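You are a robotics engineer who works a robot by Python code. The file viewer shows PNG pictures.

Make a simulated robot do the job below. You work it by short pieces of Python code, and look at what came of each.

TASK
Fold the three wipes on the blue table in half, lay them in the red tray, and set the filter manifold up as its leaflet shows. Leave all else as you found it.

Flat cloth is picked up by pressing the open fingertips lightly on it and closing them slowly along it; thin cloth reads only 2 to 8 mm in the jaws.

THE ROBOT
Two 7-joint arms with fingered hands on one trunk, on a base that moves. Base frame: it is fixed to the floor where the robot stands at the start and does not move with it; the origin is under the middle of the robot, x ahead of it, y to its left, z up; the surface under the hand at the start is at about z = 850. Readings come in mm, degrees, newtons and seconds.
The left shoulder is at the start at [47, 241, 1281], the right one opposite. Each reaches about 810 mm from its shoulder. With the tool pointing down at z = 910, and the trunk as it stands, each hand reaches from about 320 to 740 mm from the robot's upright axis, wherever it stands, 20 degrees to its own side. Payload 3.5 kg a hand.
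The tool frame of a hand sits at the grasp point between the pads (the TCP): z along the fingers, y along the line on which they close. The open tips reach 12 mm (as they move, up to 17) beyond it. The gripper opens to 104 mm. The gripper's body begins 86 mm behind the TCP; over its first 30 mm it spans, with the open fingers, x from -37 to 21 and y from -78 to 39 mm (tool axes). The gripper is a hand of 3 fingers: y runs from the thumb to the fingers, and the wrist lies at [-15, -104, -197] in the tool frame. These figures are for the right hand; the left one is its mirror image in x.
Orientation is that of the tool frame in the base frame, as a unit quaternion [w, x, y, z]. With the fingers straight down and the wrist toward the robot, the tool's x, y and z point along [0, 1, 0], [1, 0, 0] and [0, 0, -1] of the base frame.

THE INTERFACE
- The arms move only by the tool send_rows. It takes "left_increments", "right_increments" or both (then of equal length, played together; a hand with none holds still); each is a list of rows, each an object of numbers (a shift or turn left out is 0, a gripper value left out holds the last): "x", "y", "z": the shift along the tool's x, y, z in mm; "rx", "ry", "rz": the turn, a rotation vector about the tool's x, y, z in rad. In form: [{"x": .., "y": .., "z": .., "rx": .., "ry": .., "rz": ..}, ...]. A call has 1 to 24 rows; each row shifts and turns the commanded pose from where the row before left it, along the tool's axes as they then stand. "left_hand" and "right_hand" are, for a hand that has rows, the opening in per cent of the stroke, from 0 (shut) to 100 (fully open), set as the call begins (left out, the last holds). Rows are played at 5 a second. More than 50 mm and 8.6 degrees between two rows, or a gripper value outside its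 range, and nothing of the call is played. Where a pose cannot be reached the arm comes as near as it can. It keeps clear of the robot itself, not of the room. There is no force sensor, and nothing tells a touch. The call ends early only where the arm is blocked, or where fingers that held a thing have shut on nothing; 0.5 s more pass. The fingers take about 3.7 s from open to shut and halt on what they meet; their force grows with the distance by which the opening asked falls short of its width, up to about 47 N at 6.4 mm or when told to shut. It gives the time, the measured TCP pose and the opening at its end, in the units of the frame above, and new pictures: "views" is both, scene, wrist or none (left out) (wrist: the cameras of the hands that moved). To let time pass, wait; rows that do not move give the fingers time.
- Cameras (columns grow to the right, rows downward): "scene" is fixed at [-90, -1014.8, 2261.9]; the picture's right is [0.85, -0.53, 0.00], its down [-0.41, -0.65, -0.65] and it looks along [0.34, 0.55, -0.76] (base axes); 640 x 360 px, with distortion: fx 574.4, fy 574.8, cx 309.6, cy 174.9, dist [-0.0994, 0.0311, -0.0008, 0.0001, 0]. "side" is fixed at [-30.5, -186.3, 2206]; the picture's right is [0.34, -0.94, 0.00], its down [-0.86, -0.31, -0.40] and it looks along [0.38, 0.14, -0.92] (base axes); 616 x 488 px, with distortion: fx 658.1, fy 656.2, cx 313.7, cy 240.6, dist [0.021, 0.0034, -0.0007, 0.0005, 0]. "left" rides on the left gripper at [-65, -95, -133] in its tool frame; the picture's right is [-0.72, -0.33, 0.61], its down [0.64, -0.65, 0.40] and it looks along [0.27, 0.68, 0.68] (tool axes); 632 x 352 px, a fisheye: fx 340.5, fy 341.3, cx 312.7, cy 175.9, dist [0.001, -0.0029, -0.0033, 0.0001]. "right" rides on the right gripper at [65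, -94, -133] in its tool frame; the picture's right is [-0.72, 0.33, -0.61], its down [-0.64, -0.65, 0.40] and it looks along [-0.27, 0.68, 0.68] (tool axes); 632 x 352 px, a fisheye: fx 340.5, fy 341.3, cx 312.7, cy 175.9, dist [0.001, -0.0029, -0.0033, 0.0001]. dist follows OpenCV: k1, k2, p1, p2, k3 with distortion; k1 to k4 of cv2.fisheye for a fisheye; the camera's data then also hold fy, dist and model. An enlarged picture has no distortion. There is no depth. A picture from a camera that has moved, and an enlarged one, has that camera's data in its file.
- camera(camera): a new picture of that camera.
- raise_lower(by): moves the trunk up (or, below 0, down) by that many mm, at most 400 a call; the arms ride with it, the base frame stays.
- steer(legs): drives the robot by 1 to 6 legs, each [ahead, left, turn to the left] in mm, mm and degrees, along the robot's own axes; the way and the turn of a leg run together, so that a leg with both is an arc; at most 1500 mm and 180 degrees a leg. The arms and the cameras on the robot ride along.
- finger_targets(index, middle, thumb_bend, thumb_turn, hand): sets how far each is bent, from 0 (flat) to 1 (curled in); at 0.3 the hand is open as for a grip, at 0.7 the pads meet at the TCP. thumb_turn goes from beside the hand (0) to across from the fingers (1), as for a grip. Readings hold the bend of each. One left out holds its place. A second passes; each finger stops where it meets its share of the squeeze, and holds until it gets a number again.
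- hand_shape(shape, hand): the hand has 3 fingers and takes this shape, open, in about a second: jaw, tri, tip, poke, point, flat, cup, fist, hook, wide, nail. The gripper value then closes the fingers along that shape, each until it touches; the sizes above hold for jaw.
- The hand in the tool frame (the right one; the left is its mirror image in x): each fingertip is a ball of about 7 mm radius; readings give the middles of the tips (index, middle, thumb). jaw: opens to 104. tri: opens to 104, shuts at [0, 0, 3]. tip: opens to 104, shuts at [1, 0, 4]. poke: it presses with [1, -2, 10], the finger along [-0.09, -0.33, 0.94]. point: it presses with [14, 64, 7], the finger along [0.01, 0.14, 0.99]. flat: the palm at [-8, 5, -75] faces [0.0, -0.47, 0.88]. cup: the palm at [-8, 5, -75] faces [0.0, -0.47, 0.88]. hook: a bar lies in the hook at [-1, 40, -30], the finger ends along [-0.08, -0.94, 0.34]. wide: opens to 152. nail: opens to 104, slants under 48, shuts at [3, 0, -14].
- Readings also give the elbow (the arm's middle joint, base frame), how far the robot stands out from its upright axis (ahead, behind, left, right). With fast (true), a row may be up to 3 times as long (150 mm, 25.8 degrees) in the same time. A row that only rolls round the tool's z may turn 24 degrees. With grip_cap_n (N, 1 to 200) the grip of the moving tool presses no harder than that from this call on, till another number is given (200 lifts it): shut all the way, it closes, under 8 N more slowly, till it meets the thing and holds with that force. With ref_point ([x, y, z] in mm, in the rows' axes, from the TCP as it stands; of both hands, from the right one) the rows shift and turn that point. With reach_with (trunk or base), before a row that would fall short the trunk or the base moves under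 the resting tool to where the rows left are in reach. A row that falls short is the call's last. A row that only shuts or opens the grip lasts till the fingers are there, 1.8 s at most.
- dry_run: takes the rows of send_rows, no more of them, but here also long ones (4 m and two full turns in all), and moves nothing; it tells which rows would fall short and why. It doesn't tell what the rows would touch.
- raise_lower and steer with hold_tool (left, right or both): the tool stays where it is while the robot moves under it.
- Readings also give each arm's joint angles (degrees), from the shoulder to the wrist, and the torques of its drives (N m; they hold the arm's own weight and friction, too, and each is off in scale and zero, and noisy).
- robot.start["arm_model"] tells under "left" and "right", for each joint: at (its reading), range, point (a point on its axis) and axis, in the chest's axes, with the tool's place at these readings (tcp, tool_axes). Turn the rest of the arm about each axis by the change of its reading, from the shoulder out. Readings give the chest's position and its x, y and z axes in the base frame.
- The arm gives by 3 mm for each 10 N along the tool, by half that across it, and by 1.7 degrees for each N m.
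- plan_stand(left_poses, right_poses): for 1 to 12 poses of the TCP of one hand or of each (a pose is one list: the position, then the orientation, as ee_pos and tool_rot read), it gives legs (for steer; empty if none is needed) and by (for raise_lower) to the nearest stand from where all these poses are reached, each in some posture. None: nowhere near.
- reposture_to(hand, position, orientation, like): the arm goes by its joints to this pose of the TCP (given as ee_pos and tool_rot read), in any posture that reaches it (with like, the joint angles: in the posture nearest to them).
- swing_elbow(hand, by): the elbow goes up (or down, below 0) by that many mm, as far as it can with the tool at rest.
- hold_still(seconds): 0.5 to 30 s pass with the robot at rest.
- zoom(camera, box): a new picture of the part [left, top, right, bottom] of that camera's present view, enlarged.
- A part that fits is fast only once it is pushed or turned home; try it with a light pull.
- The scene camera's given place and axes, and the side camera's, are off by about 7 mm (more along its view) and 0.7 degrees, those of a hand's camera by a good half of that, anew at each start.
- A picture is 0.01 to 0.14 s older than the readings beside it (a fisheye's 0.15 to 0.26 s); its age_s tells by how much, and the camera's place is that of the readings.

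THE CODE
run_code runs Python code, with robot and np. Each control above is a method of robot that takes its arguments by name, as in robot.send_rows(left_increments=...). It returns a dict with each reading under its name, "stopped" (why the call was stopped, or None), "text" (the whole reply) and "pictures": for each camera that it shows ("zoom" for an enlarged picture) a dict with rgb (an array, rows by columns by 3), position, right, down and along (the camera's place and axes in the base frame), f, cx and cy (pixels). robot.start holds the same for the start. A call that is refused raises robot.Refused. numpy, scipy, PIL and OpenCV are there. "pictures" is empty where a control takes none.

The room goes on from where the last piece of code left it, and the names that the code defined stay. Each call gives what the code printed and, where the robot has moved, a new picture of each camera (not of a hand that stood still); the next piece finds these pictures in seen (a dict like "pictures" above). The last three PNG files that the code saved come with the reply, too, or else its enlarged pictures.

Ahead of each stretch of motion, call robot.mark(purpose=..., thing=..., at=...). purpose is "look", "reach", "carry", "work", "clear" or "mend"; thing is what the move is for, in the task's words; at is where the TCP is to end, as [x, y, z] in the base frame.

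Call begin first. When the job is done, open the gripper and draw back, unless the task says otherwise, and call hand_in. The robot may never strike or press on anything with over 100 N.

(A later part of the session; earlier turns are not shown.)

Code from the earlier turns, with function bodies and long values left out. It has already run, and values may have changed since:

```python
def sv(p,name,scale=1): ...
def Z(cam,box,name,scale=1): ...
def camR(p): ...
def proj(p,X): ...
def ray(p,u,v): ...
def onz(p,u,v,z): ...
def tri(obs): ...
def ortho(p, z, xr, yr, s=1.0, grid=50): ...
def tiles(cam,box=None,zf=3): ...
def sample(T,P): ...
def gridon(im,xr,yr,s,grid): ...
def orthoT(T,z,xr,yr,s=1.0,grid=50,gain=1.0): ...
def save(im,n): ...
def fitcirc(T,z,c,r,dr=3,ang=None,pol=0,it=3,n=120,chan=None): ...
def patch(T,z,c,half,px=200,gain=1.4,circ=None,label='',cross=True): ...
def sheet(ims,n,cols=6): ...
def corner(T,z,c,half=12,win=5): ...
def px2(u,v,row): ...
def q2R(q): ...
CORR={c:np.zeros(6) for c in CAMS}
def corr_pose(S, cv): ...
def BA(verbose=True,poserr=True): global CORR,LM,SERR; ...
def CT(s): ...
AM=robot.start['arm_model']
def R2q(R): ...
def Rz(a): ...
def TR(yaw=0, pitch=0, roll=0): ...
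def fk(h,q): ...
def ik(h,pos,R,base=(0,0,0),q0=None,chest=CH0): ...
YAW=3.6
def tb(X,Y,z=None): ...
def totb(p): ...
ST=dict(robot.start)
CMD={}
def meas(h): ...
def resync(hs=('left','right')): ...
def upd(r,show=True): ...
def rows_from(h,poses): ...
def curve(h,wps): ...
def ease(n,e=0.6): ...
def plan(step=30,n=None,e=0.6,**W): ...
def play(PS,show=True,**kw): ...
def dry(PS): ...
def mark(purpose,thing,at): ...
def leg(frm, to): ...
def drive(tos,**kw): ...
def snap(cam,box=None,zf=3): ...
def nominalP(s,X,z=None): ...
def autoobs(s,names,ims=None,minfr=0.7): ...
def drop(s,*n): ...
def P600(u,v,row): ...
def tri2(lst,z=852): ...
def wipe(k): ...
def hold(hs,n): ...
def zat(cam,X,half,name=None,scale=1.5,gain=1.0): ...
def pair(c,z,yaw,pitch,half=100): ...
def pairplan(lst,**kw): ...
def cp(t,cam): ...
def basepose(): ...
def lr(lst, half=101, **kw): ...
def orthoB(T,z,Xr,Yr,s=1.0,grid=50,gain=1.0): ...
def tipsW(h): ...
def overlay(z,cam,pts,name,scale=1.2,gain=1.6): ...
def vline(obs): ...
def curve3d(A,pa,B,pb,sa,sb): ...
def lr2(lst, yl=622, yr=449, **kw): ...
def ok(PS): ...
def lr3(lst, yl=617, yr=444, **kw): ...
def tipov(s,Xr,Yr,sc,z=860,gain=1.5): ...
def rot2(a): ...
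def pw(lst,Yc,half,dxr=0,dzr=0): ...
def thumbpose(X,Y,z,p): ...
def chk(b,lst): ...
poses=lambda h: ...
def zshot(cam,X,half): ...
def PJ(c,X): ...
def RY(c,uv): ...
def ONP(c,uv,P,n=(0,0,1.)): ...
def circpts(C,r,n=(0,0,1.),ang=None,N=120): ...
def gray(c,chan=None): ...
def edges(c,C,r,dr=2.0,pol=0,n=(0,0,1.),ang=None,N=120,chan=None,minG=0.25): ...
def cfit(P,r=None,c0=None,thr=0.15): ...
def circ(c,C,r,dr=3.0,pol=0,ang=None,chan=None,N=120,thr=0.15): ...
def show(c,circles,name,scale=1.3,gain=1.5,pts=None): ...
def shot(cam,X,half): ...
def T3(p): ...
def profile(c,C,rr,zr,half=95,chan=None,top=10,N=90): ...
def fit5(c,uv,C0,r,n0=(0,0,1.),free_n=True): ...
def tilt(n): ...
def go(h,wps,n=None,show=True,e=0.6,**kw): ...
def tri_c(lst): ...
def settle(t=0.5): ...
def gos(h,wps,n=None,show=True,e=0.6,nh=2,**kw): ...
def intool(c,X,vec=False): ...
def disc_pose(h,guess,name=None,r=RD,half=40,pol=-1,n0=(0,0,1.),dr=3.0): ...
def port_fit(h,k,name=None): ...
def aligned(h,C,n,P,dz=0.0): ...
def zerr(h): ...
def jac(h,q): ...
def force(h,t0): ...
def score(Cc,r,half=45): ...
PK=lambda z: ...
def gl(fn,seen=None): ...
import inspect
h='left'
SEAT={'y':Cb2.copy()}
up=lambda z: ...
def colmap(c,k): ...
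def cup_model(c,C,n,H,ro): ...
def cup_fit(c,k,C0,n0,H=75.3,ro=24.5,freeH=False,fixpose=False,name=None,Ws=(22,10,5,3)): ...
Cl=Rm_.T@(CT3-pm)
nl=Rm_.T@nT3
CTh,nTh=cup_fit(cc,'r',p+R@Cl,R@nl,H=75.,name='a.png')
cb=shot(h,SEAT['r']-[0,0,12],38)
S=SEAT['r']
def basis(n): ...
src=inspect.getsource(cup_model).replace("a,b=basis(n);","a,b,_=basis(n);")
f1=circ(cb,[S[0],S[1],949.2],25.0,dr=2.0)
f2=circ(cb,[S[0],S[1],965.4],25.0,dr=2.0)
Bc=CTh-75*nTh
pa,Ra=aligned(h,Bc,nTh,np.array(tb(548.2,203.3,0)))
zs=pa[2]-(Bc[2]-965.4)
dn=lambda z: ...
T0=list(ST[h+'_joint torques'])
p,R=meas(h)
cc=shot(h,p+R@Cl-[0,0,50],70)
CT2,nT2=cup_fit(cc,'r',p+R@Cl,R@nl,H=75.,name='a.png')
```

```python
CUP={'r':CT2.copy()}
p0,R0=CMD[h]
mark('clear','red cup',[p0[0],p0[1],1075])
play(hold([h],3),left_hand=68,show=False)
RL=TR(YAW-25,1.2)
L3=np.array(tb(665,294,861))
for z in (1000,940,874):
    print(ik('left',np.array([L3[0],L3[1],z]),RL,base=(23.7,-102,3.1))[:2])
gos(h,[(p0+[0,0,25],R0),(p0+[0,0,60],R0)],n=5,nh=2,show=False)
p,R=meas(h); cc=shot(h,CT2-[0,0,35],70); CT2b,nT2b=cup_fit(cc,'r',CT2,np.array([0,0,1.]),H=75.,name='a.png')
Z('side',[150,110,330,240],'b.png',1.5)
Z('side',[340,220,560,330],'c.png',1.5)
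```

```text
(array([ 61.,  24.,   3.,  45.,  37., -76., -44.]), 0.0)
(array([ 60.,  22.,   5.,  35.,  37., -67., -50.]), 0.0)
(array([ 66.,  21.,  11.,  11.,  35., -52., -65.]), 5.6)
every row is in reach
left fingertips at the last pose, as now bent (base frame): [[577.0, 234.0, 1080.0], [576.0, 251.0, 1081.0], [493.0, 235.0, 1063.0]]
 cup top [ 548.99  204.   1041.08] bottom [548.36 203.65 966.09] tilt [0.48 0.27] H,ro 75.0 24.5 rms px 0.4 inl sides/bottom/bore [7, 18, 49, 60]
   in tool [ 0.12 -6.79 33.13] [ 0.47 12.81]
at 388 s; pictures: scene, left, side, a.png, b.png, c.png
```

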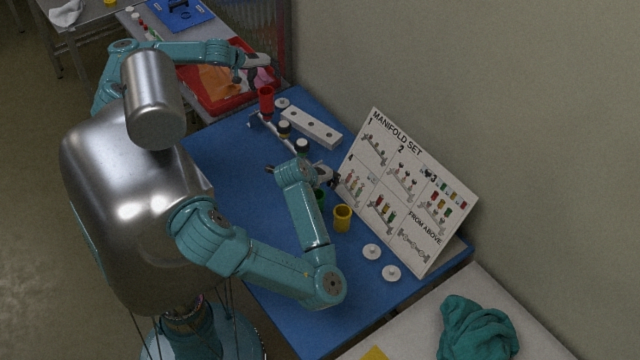

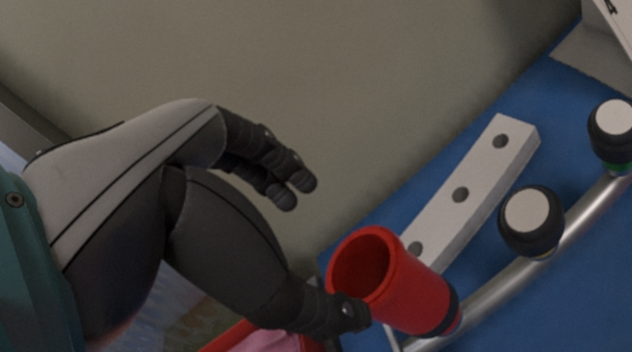

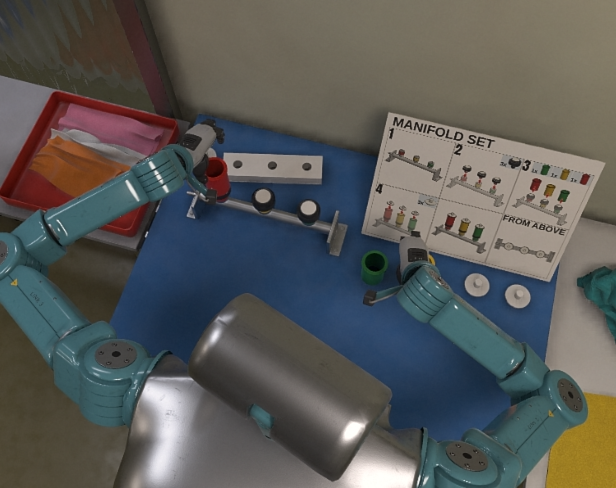

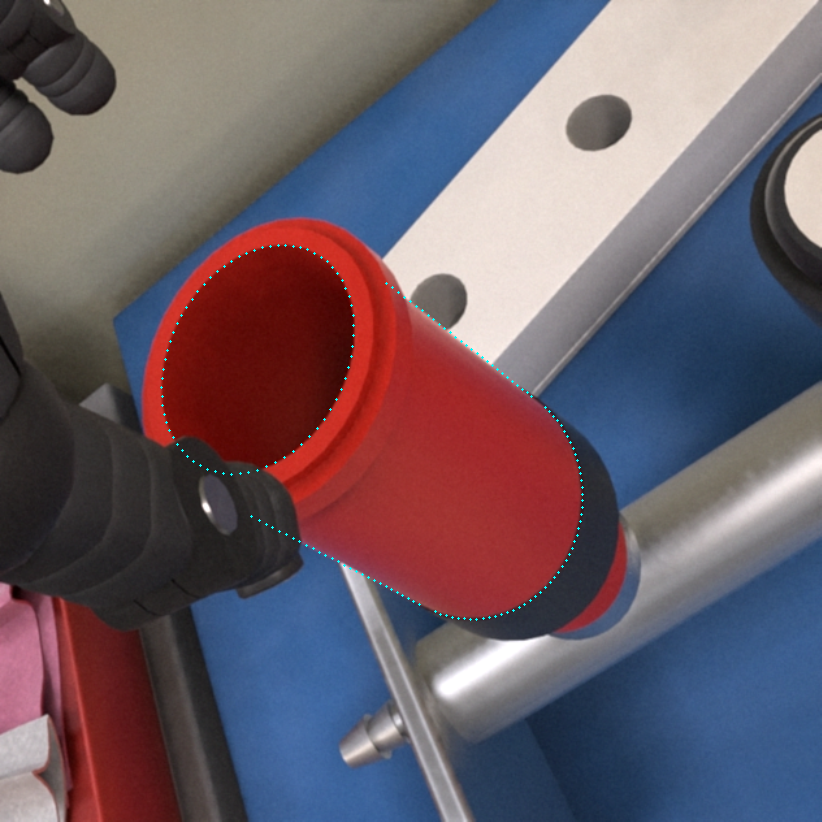

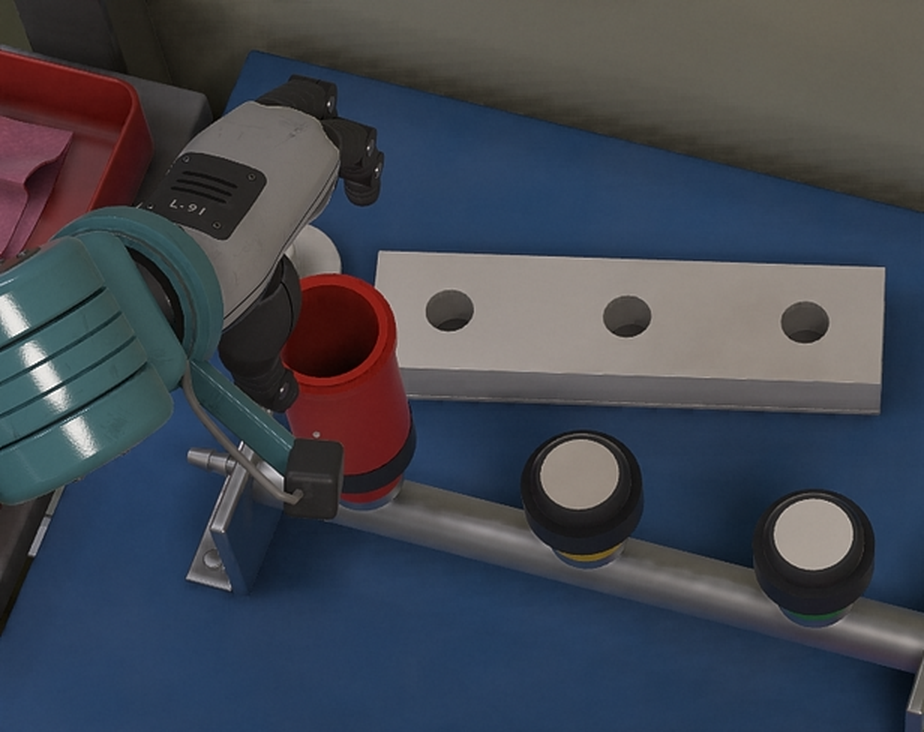

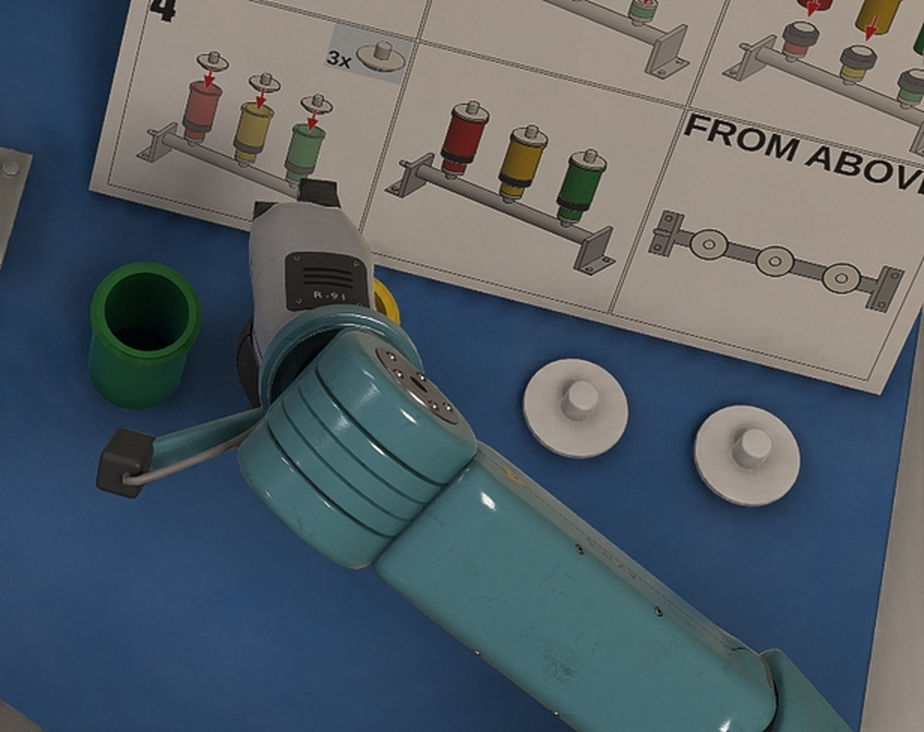

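```python
print(CORR)
b=(23.7,-102,3.1)
for yw,pt in ((-20,6),(-20,8),(-20,10),(-25,8),(-25,10)):
    print(yw,pt,ik('left',np.array([L3[0],L3[1],874]),TR(YAW+yw,pt),base=b)[:2])
for nm,X,Y,z,yw,pt in (('ycup',512,-255,903,10,1.2),('yport',548,104,1018,35,1.2),('yport',548,104,1045,35,1.2),('yport',548,104,1018,25,1.2),('gcup',488,-160,903,20,1.2),('gport',548,4,1018,25,1.2),('lid1',522,-385,874,5,1.2),('lid2',520,-473,874,0,1.2),('ylid',548,104,1085,35,1.2),('glid',548,4,1085,25,1.2)):
    print(nm,ik('right',np.array(tb(X,Y,z)),TR(YAW+yw,pt),base=b,q0=ST['right_joint angles'])[:2])
print(AM['right']['range'])
robot.camera(camera='right')['pictures']['right']; 
pr=robot.camera(camera='right')['pictures']['right']; sv(pr,'a.png',1.6)
```

```text
{'side': array([ 4.01739303,  1.31379209,  0.41056243,  0.00178251,  0.0013722 , -0.00044592]), 'scene': array([-2.71140328, -2.0505222 ,  6.04566648, -0.0028604 , -0.0052118 ,  0.00055736]), 'left': array([-0.64685853, -0.99410829, -0.59925856, -0.00146086,  0.00721886,  0.0023892 ]), 'right': array([ 0.2965612 ,  1.63363204,  2.58911631,  0.00033481,  0.00045739, -0.00405051])}
-20 6 (array([ 55.,  21.,   9.,  29.,  40., -53., -56.]), 0.0)
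-20 8 (array([ 53.,  21.,  10.,  32.,  42., -53., -57.]), 0.0)
-20 10 (array([ 51.,  21.,  11.,  34.,  44., -53., -58.]), 0.0)
-25 8 (array([ 61.,  22.,  14.,  17.,  43., -52., -70.]), 0.1)
-25 10 (array([ 57.,  21.,  15.,  22.,  45., -53., -70.]), 0.0)
ycup (array([ 41.,  36., -57., 106.,  22., -70.,  48.]), 0.0)
yport (array([ 79., -21., -78.,  47.,  46., -60.,  35.]), 0.0)
yport (array([ 80., -21., -74.,  48.,  45., -64.,  34.]), 0.0)
yport (array([ 84., -21., -90.,  49.,  50., -60.,  54.]), 4.4)
gcup (array([ 44.,  25., -63., 105.,  20., -72.,  46.]), 0.0)
gport (array([ 64.,  -5., -62.,  76.,  26., -79.,  40.]), 0.0)
lid1 (array([ 36.,  50., -51., 100.,  30., -54.,  43.]), 0.0)
lid2 (array([ 33.,  59., -49.,  95.,  38., -46.,  40.]), 0.0)
ylid (array([ 84., -21., -72.,  49.,  48., -67.,  34.]), 0.0)
glid (array([ 71.,  -7., -58.,  78.,  31., -86.,  39.]), 0.0)
[[-66.0, 170.0], [-23.0, 147.0], [-147.0, 147.0], [2.0, 144.0], [-164.0, 164.0], [-115.0, 115.0], [-172.0, 172.0]]
at 388 s; pictures: a.png
```

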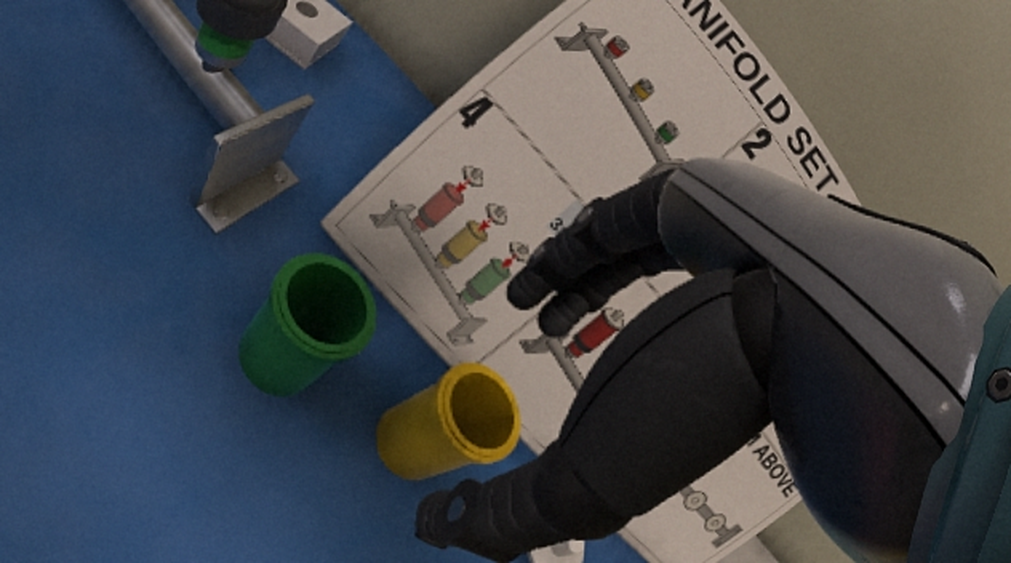

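```python
H_='right'
cy=shot(H_,tb(512,-255,890),60); CY,nY=cup_fit(cy,'y',np.array(tb(512,-255,925)),np.array([0,0,1.]),H=75.,name='a.png',Ws=(40,22,10,5,3))
cg=shot(H_,tb(488,-160,890),60); CG2,nG2=cup_fit(cg,'g',np.array(tb(488,-160,925)),np.array([0,0,1.]),H=75.,name='b.png',Ws=(40,22,10,5,3))
for yw in (35,40,45,50):
    q,e,P=ik('right',np.array(tb(548,104,1018)),TR(YAW+yw,1.2),base=b,q0=ST['right_joint angles']); print(yw,q,e,[np.round(T3(x)) for x in P][3:])
```

```text
cup top [ 512.19 -255.05  925.4 ] bottom [ 511.89 -255.14  850.41] tilt [0.23 0.07] H,ro 75.0 24.5 rms px 0.27 inl sides/bottom/bore [25, 26, 50, 72]
   in tool [-45.82  52.66  92.22] [0.02 3.17]
 cup top [ 487.85 -160.29  925.31] bottom [ 487.66 -160.41  850.31] tilt [0.15 0.09] H,ro 75.0 24.5 rms px 0.31 inl sides/bottom/bore [22, 23, 50, 72]
   in tool [51.65 44.26 91.87] [0.05 3.09]
35 [ 79. -21. -78.  47.  46. -60.  35.] 0.0 [array([ 326., -212., 1213.]), array([ 388., -142., 1205.]), array([ 468.,   29., 1213.]), array([ 496.,   49., 1170.])]
40 [ 76. -21. -72.  46.  44. -60.  26.] 0.0 [array([ 324., -213., 1203.]), array([ 387., -145., 1196.]), array([ 474.,   23., 1213.]), array([ 501.,   45., 1170.])]
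45 [ 75. -21. -68.  45.  46. -59.  18.] 0.0 [array([ 323., -213., 1199.]), array([ 389., -147., 1193.]), array([ 482.,   16., 1213.]), array([ 506.,   41., 1170.])]
50 [ 75. -21. -67.  43.  50. -58.  10.] 0.0 [array([ 323., -214., 1200.]), array([ 391., -149., 1193.]), array([ 490.,   11., 1213.]), array([ 512.,   37., 1170.])]
at 388 s; pictures: a.png, _t.png, b.png
```

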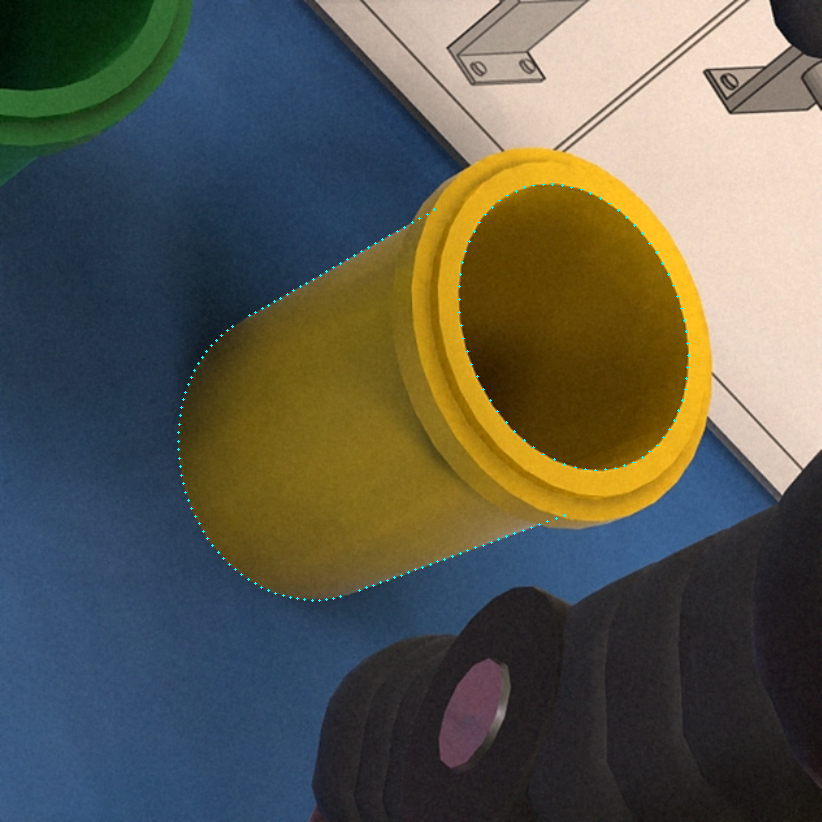

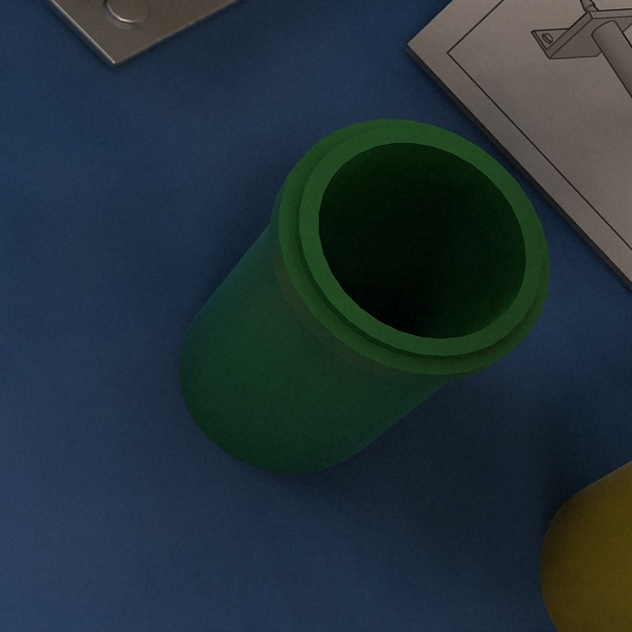

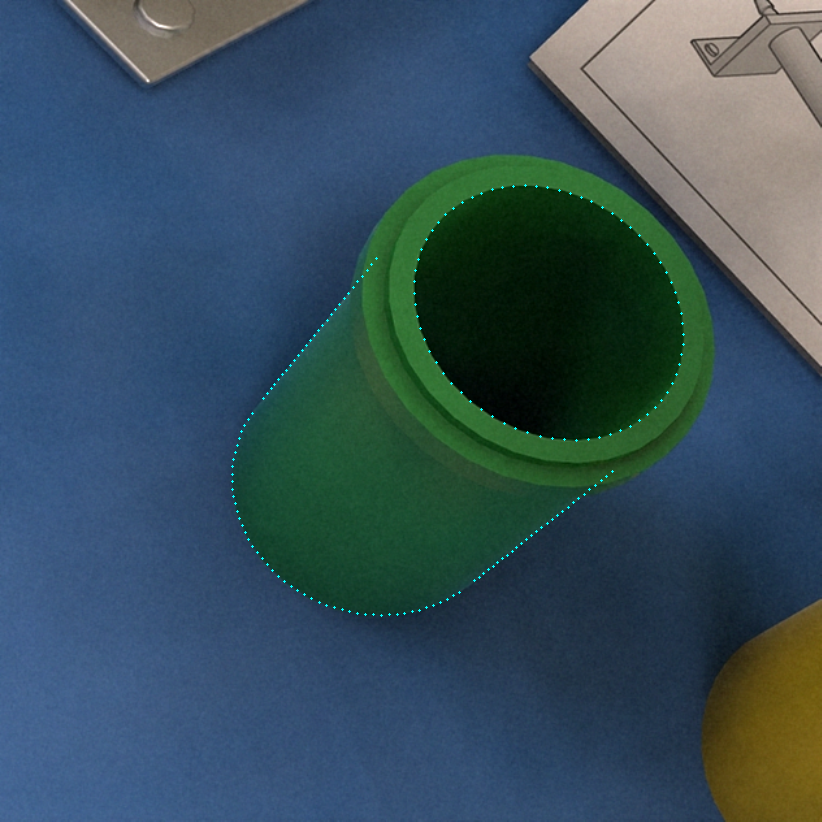

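```python
RL=TR(YAW-20,6); RY_=TR(YAW+14,1.2)
gY=np.array([CY[0],CY[1],903.])+1.3*RY_[:,0]; gY[2]=903
mark('reach','yellow cup',gY)
PS=plan(n=15,left=[(np.array(tb(590,245,1082)),TR(YAW-7,10)),(np.array(tb(650,289,1045)),TR(YAW-17,7)),(np.array([L3[0],L3[1],985.]),RL),(np.array([L3[0],L3[1],925.]),RL)],
        right=[(np.array(tb(490,-244,995)),TR(YAW+12,2)),(np.array([gY[0],gY[1],960.]),RY_),(np.array([gY[0],gY[1],935.]),RY_),(gY,RY_)])
for k in PS: PS[k]=list(PS[k])+[PS[k][-1]]
print([T3(q[0]) for q in PS['right']])
assert ok(PS)
r=play(PS,left_hand=40,right_hand=72,show=False)
r=play(hold(['right'],7),right_hand=0,grip_cap_n=15)
print([T3(t) for t in tipsW('right')])
cy=shot('right',CY-[0,0,35],60); CY2,nY2=cup_fit(cy,'y',CY,np.array([0,0,1.]),H=75.,name='a.png')
zat('left',L3,50,'b.png',gain=1.3)
```

```text
[array([ 452.92, -222.44, 1013.87]), array([ 459.57, -226.58, 1012.14]), array([ 467.41, -231.36, 1009.22]), array([ 475.86, -236.36, 1004.95]), array([ 484.36, -241.1 ,  999.42]), array([ 492.51, -245.21,  992.79]), array([ 501.44, -249.28,  983.28]), array([ 508.96, -252.55,  971.54]), array([ 511.88, -253.79,  959.45]), array([ 511.88, -253.79,  947.15]), array([ 511.88, -253.79,  935.2 ]), array([ 511.88, -253.79,  924.64]), array([ 511.88, -253.79,  915.53]), array([ 511.88, -253.79,  908.21]), array([ 511.88, -253.79,  903.  ]), array([ 511.88, -253.79,  903.  ])]
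every row is in reach
left fingertips at the last pose, as now bent (base frame): [[685.0, 318.0, 926.0], [690.0, 334.0, 926.0], [605.0, 348.0, 918.0]]
right fingertips at the last pose, as now bent (base frame): [[567.0, -202.0, 900.0], [572.0, -218.0, 900.0], [484.0, -235.0, 899.0]]
left [646.2 335.7 925.2] err [1.  0.5 0.2] [-0.2  0.2 -0.1] w 41.9
right [ 527.4 -221.3  903.1] err [ 0.6 -0.2  0.1] [-0.1 -0.3  0.2] w 38.9
t 394.9 base [23.7, -102.0, 3.1] chest [48.8, -100.0, 1283.9]
[array([ 536.55, -242.01,  899.74]), array([ 538.4 , -258.67,  899.75]), array([ 483.19, -261.83,  899.04])]
 cup top [ 512.7  -253.69  925.94] bottom [ 512.2  -254.06  850.94] tilt [0.38 0.29] H,ro 75.0 24.5 rms px 0.22 inl sides/bottom/bore [2, 25, 50, 50]
   in tool [  0.13   0.87 -22.82] [-0.04  1.88]
at 395 s; pictures: scene, right, left, side, _t.png, a.png, b.png
```

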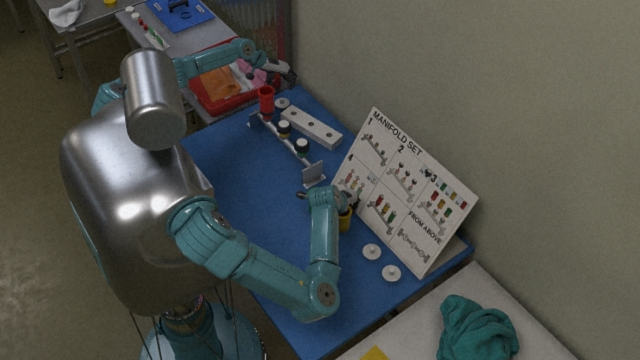

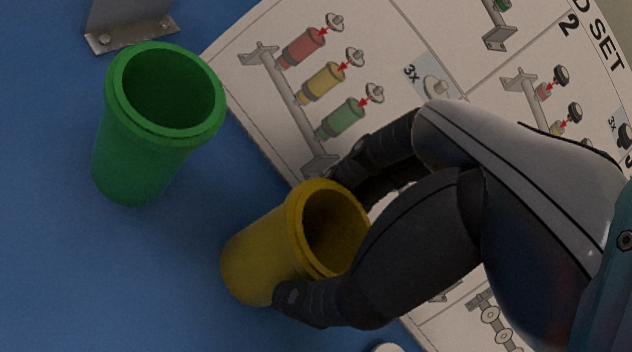

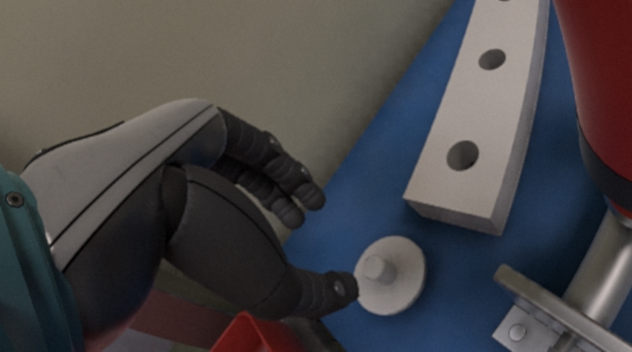

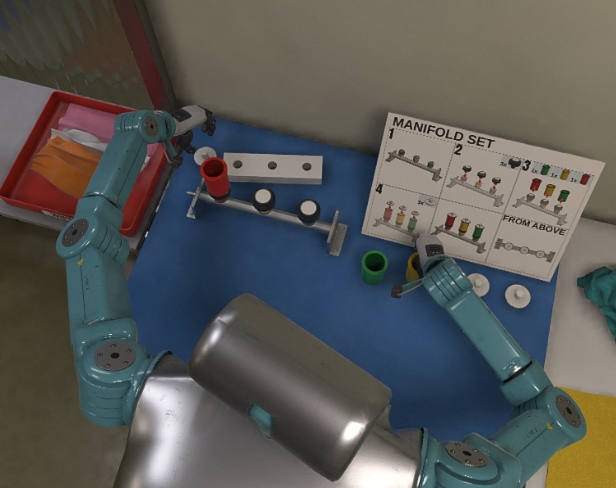

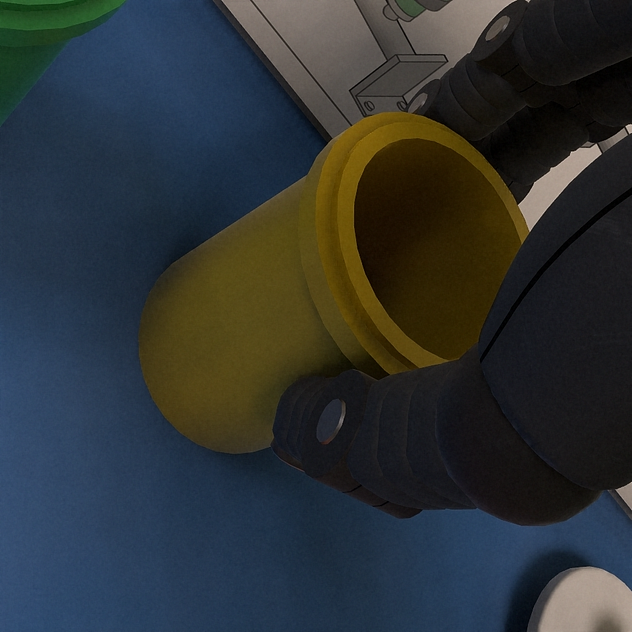

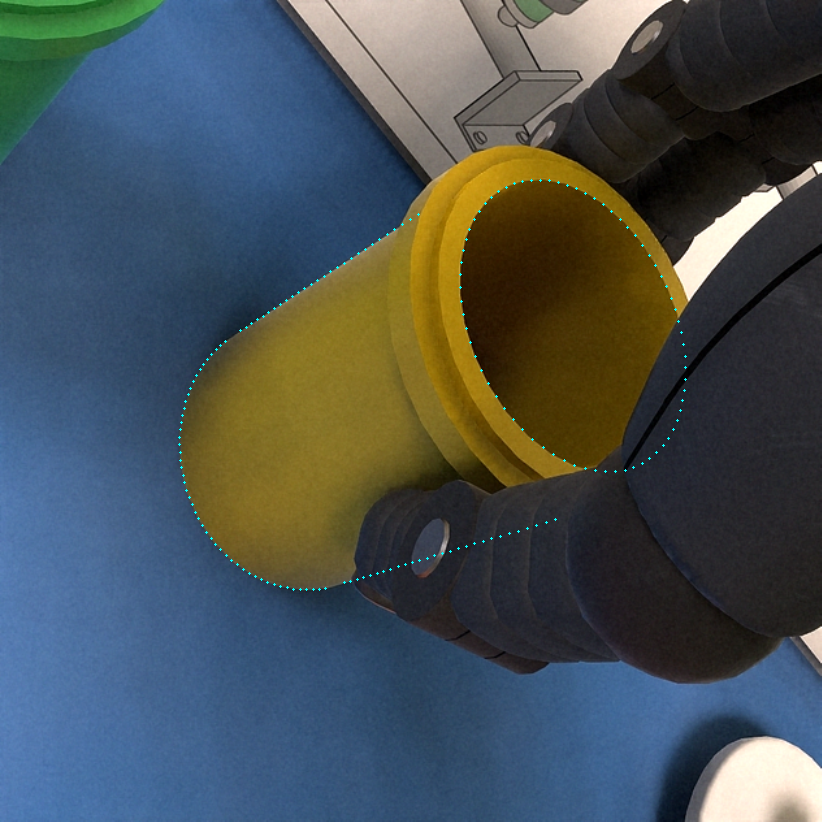

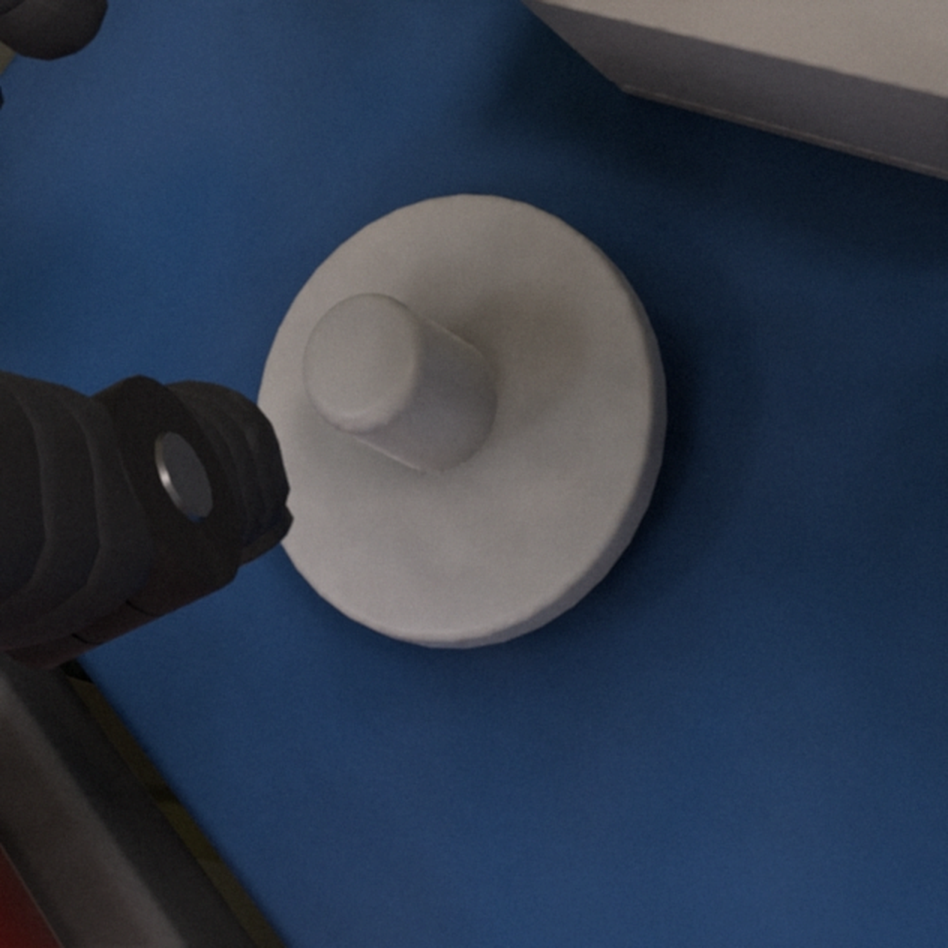

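```python
h='right'
p0,R0=CMD[h]; pm,Rm_=meas(h)
Cl=Rm_.T@(CY2-pm); nl=Rm_.T@nY2
Rt=TR(YAW+40,1.5)
top=np.array([SEAT['y'][0],SEAT['y'][1],986+75.]); pt_=top-Rt@Cl
mark('carry','yellow cup',[pt_[0],pt_[1],1018])
wps=[(p0+[0,0,25],R0),(np.array(tb(513,-248,980)),TR(YAW+15,1.2)),(np.array(tb(521,-185,1032)),TR(YAW+20,1.3)),(np.array(tb(535,-60,1055)),TR(YAW+30,1.4)),(np.array(tb(546,75,1054)),TR(YAW+39,1.5)),(pt_,Rt)]
gos(h,wps,n=20,nh=2)
p,R=meas(h); cc=shot(h,p+R@Cl-[0,0,50],70); CTh,nTh=cup_fit(cc,'y',p+R@Cl,R@nl,H=75.,name='a.png')
def base_fit(h,k,name=None):
    S=SEAT[k]; cb=shot(h,S-[0,0,12],38); out=[]
    for z in (949.2,965.4):
        f=circ(cb,[S[0],S[1],z],25.0,dr=3.0); print('  base',T3(f['C']),round(f['r'],2),round(f['rms'],2),round(f['frac'],2)); out.append(f)
    if name: show(cb,[(f['C'],f['r']) for f in out],name,1.3,2.6)
    return out
fb=base_fit(h,'y','b.png'); print(ST['right_joint angles'])
```

```text
every row is in reach
right fingertips at the last pose, as now bent (base frame): [[555.0, 160.0, 1035.0], [565.0, 146.0, 1035.0], [518.0, 116.0, 1035.0]]
left [646.3 335.6 925.3] err [1.1 0.4 0.3] [-0.2  0.2 -0.1] w 41.9
right [ 540.   137.2 1038.6] err [-0.8 -0.4  0.4] [ 0.1 -0.1 -0.1] w 38.9
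t 399.4 base [23.7, -102.1, 3.1] chest [49.0, -100.1, 1283.4]
 cup top [ 547.67  103.27 1061.51] bottom [547.37 102.58 986.51] tilt [0.23 0.52] H,ro 75.0 24.5 rms px 0.38 inl sides/bottom/bore [2, 19, 46, 51]
   in tool [  0.1    0.9  -22.89] [0.21 2.15]
  base [548.99 102.3  949.2 ] 25.17 0.06 0.42
  base [549.15 102.27 965.4 ] 25.24 0.1 0.4
[83.4, -18.7, -82.3, 48.5, 56.0, -57.3, 31.5]
at 399 s; pictures: scene, right, side, a.png, _t.png, b.png
```

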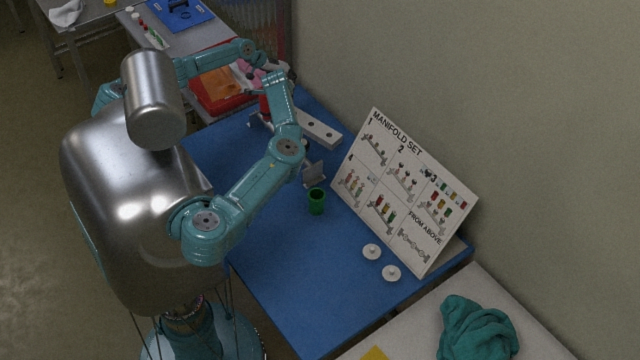

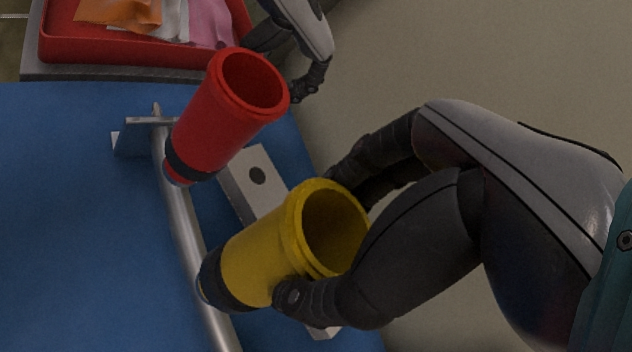

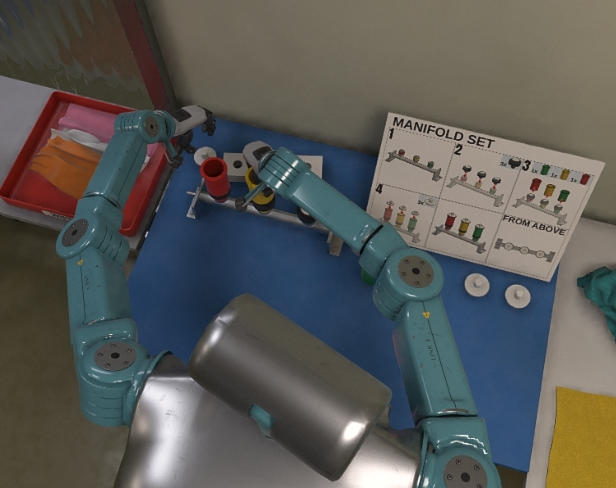

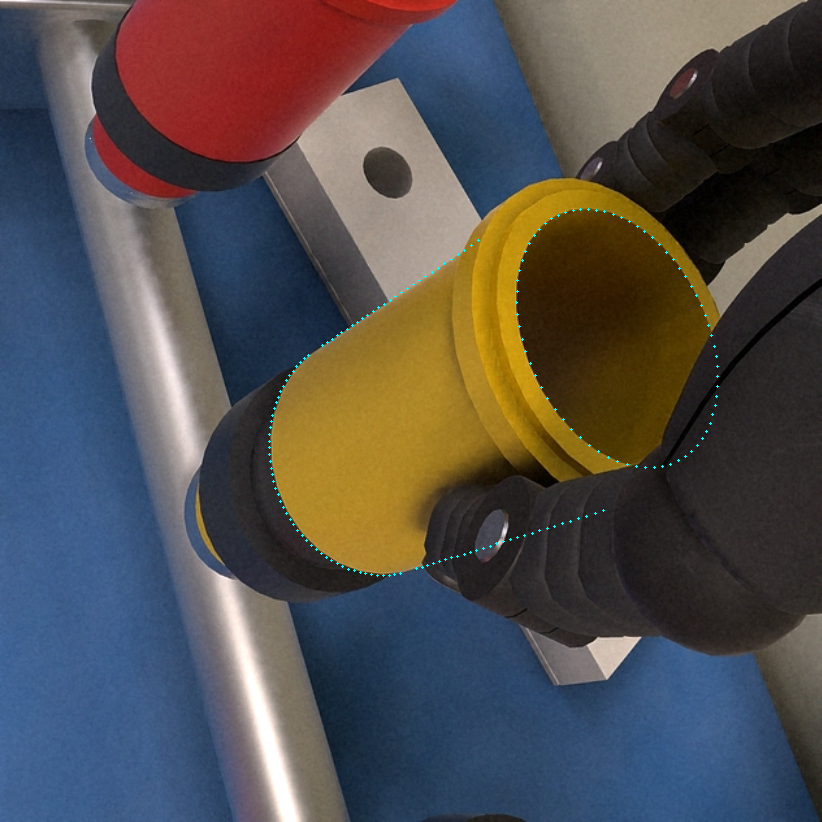

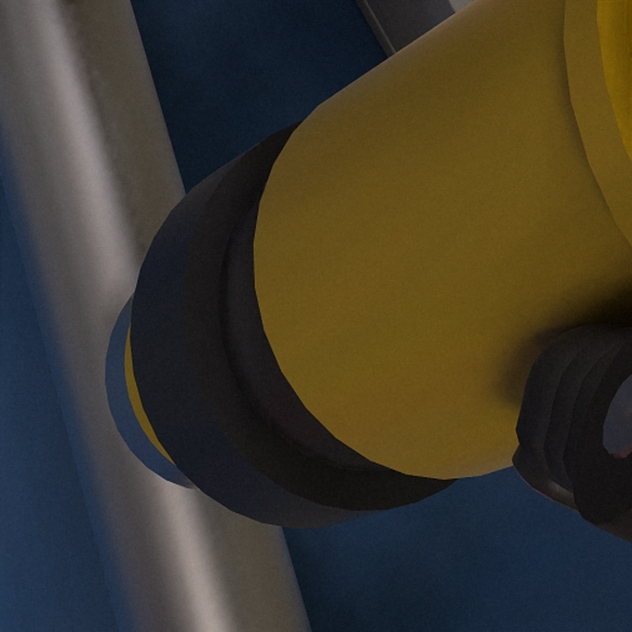

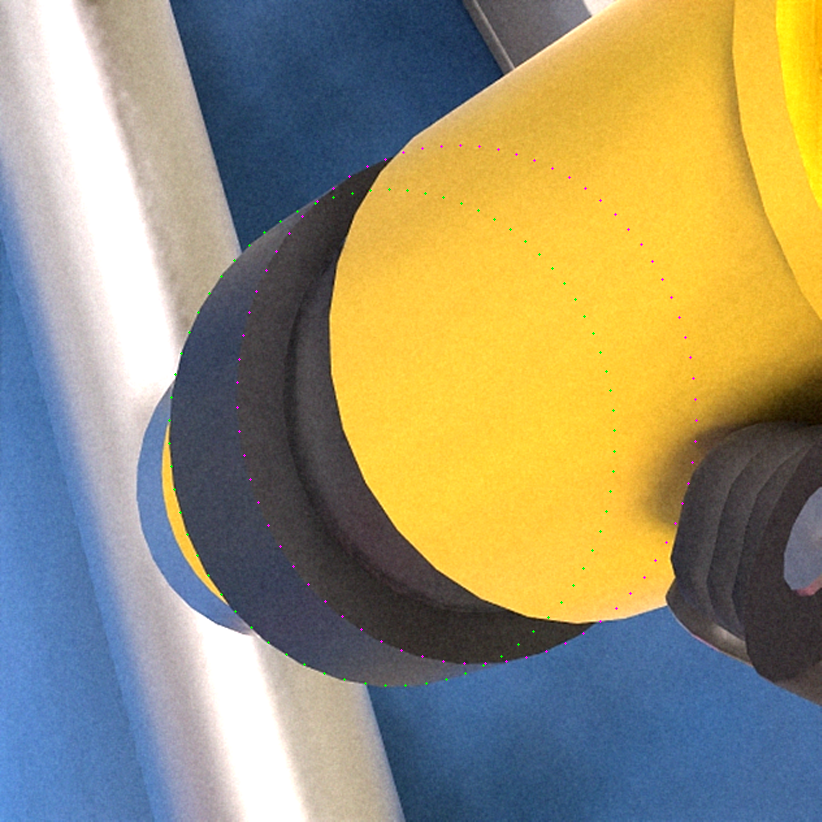

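```python
Bc=CTh-75*nTh; nh_=(nTh+np.array([0,0,1.])); nh_/=np.linalg.norm(nh_)
pa,Ra=aligned(h,Bc,nh_,np.array(tb(548.8,102.5,0)))
zs=pa[2]-(Bc[2]-966.0)
mark('carry','yellow cup',[pa[0],pa[1],zs])
dn=lambda z:(np.array([pa[0],pa[1],z]),Ra)
T0=list(ST[h+'_joint torques'])
gos(h,[dn(zs+15),dn(zs+7),dn(zs-1.5)],n=10,nh=2)
print('F',force(h,T0),'zs',zs)
p,R=meas(h); cc=shot(h,p+R@Cl-[0,0,50],70); CT2,nT2=cup_fit(cc,'y',p+R@Cl,R@nl,H=75.)
zat(h,SEAT['y']-[0,0,5],38,'b.png',gain=2.2)
```

```text
every row is in reach
right fingertips at the last pose, as now bent (base frame): [[556.0, 160.0, 1013.0], [566.0, 146.0, 1013.0], [519.0, 116.0, 1012.0]]
left [646.  335.6 925.4] err [0.8 0.4 0.4] [-0.2  0.2 -0.1] w 41.9
right [ 541.7  137.2 1018.5] err [-0.4 -0.1  2.3] [-0.1  0.  -0.1] w 38.6
t 401.9 base [23.7, -102.0, 3.1] chest [48.7, -100.2, 1283.3]
F 2.6 zs 1017.6543340504687
 cup top [ 549.15  102.63 1042.05] bottom [548.43 102.34 967.05] tilt [0.55 0.23] H,ro 75.0 24.5 rms px 0.39 inl sides/bottom/bore [1, 24, 46, 50]
   in tool [ -0.11   0.44 -23.54] [-0.07  2.27]
at 402 s; pictures: scene, right, side, _t.png, b.png
```

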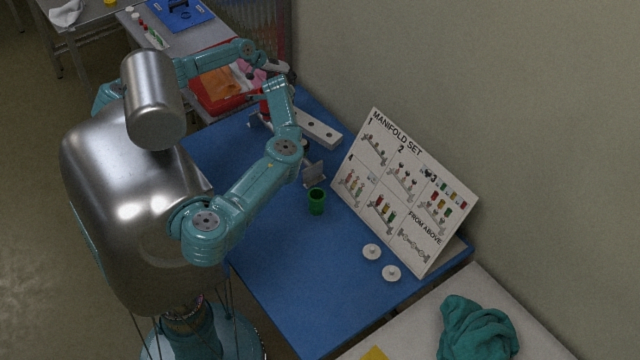

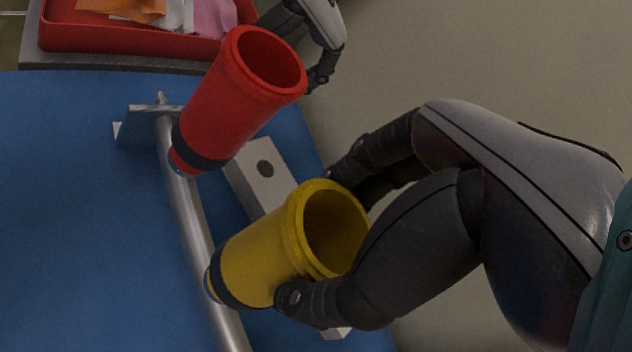

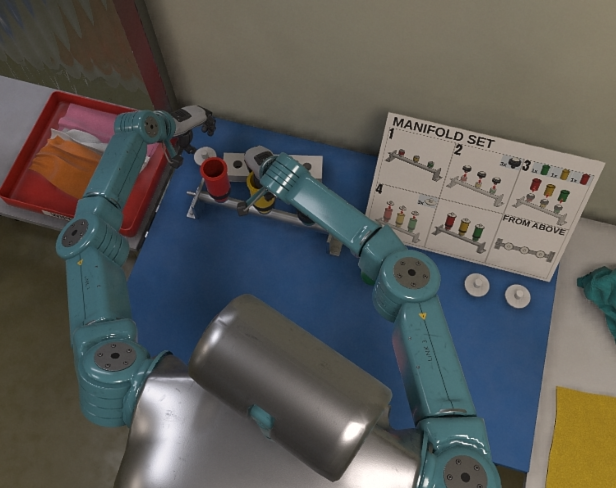

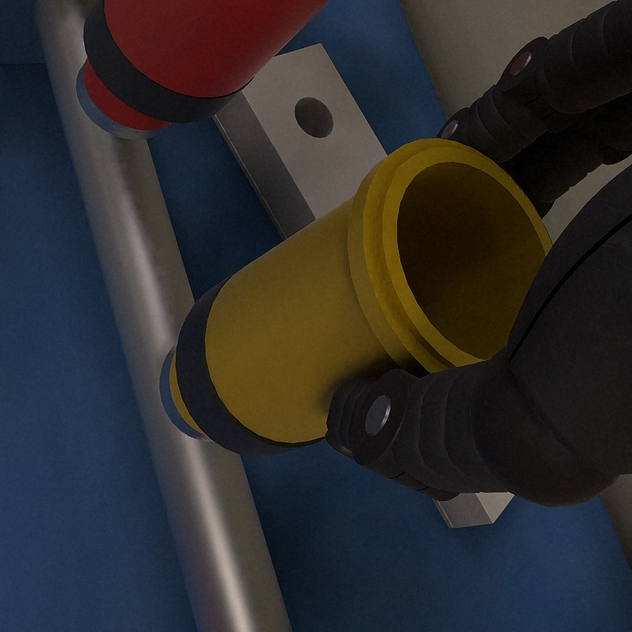

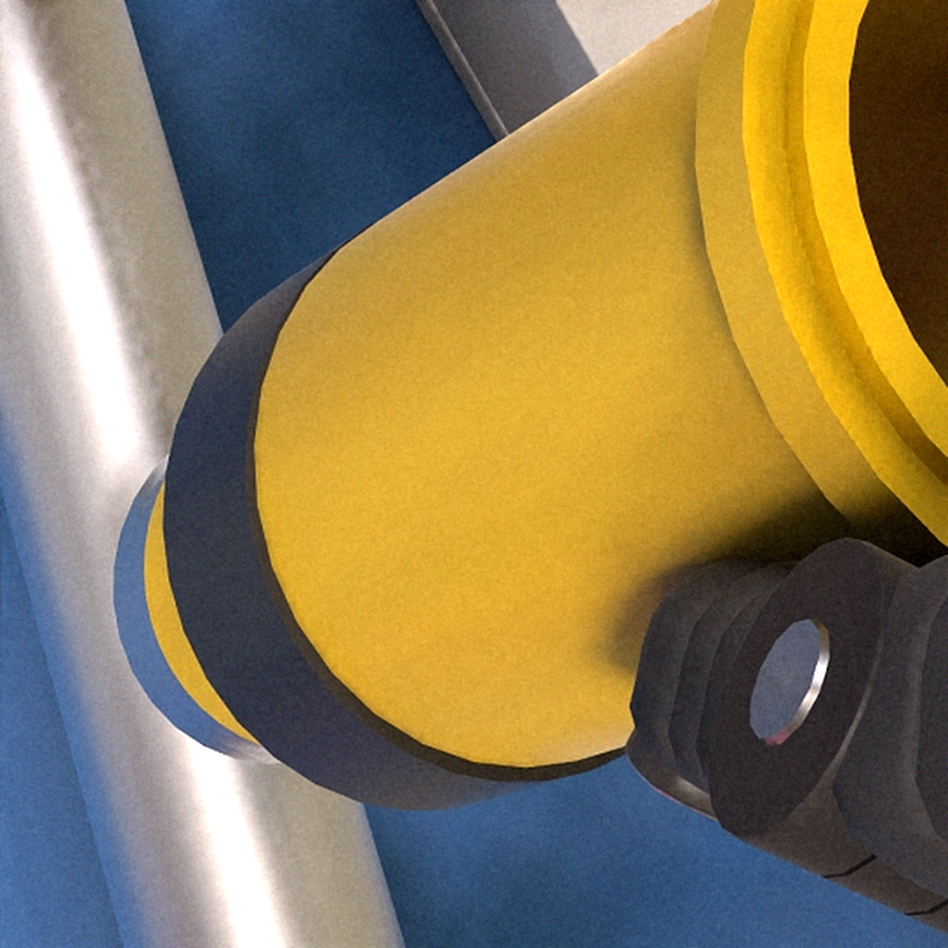

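```python
c_=shot(h,CUP['r']-[0,0,35],65); _=cup_fit(c_,'r',CUP['r'],np.array([0,0,1.]),H=75.,name='a.png')
zat(h,SEAT['r']-[0,0,5],38,'b.png',gain=2.2)
```

```text
cup top [ 549.24  202.06 1041.56] bottom [548.8  201.5  966.56] tilt [0.34 0.42] H,ro 75.0 24.5 rms px 0.38 inl sides/bottom/bore [20, 23, 50, 72]
   in tool [ 76.12  64.22 -21.02] [0.21 2.23]
at 402 s; pictures: _t.png, a.png, b.png
```

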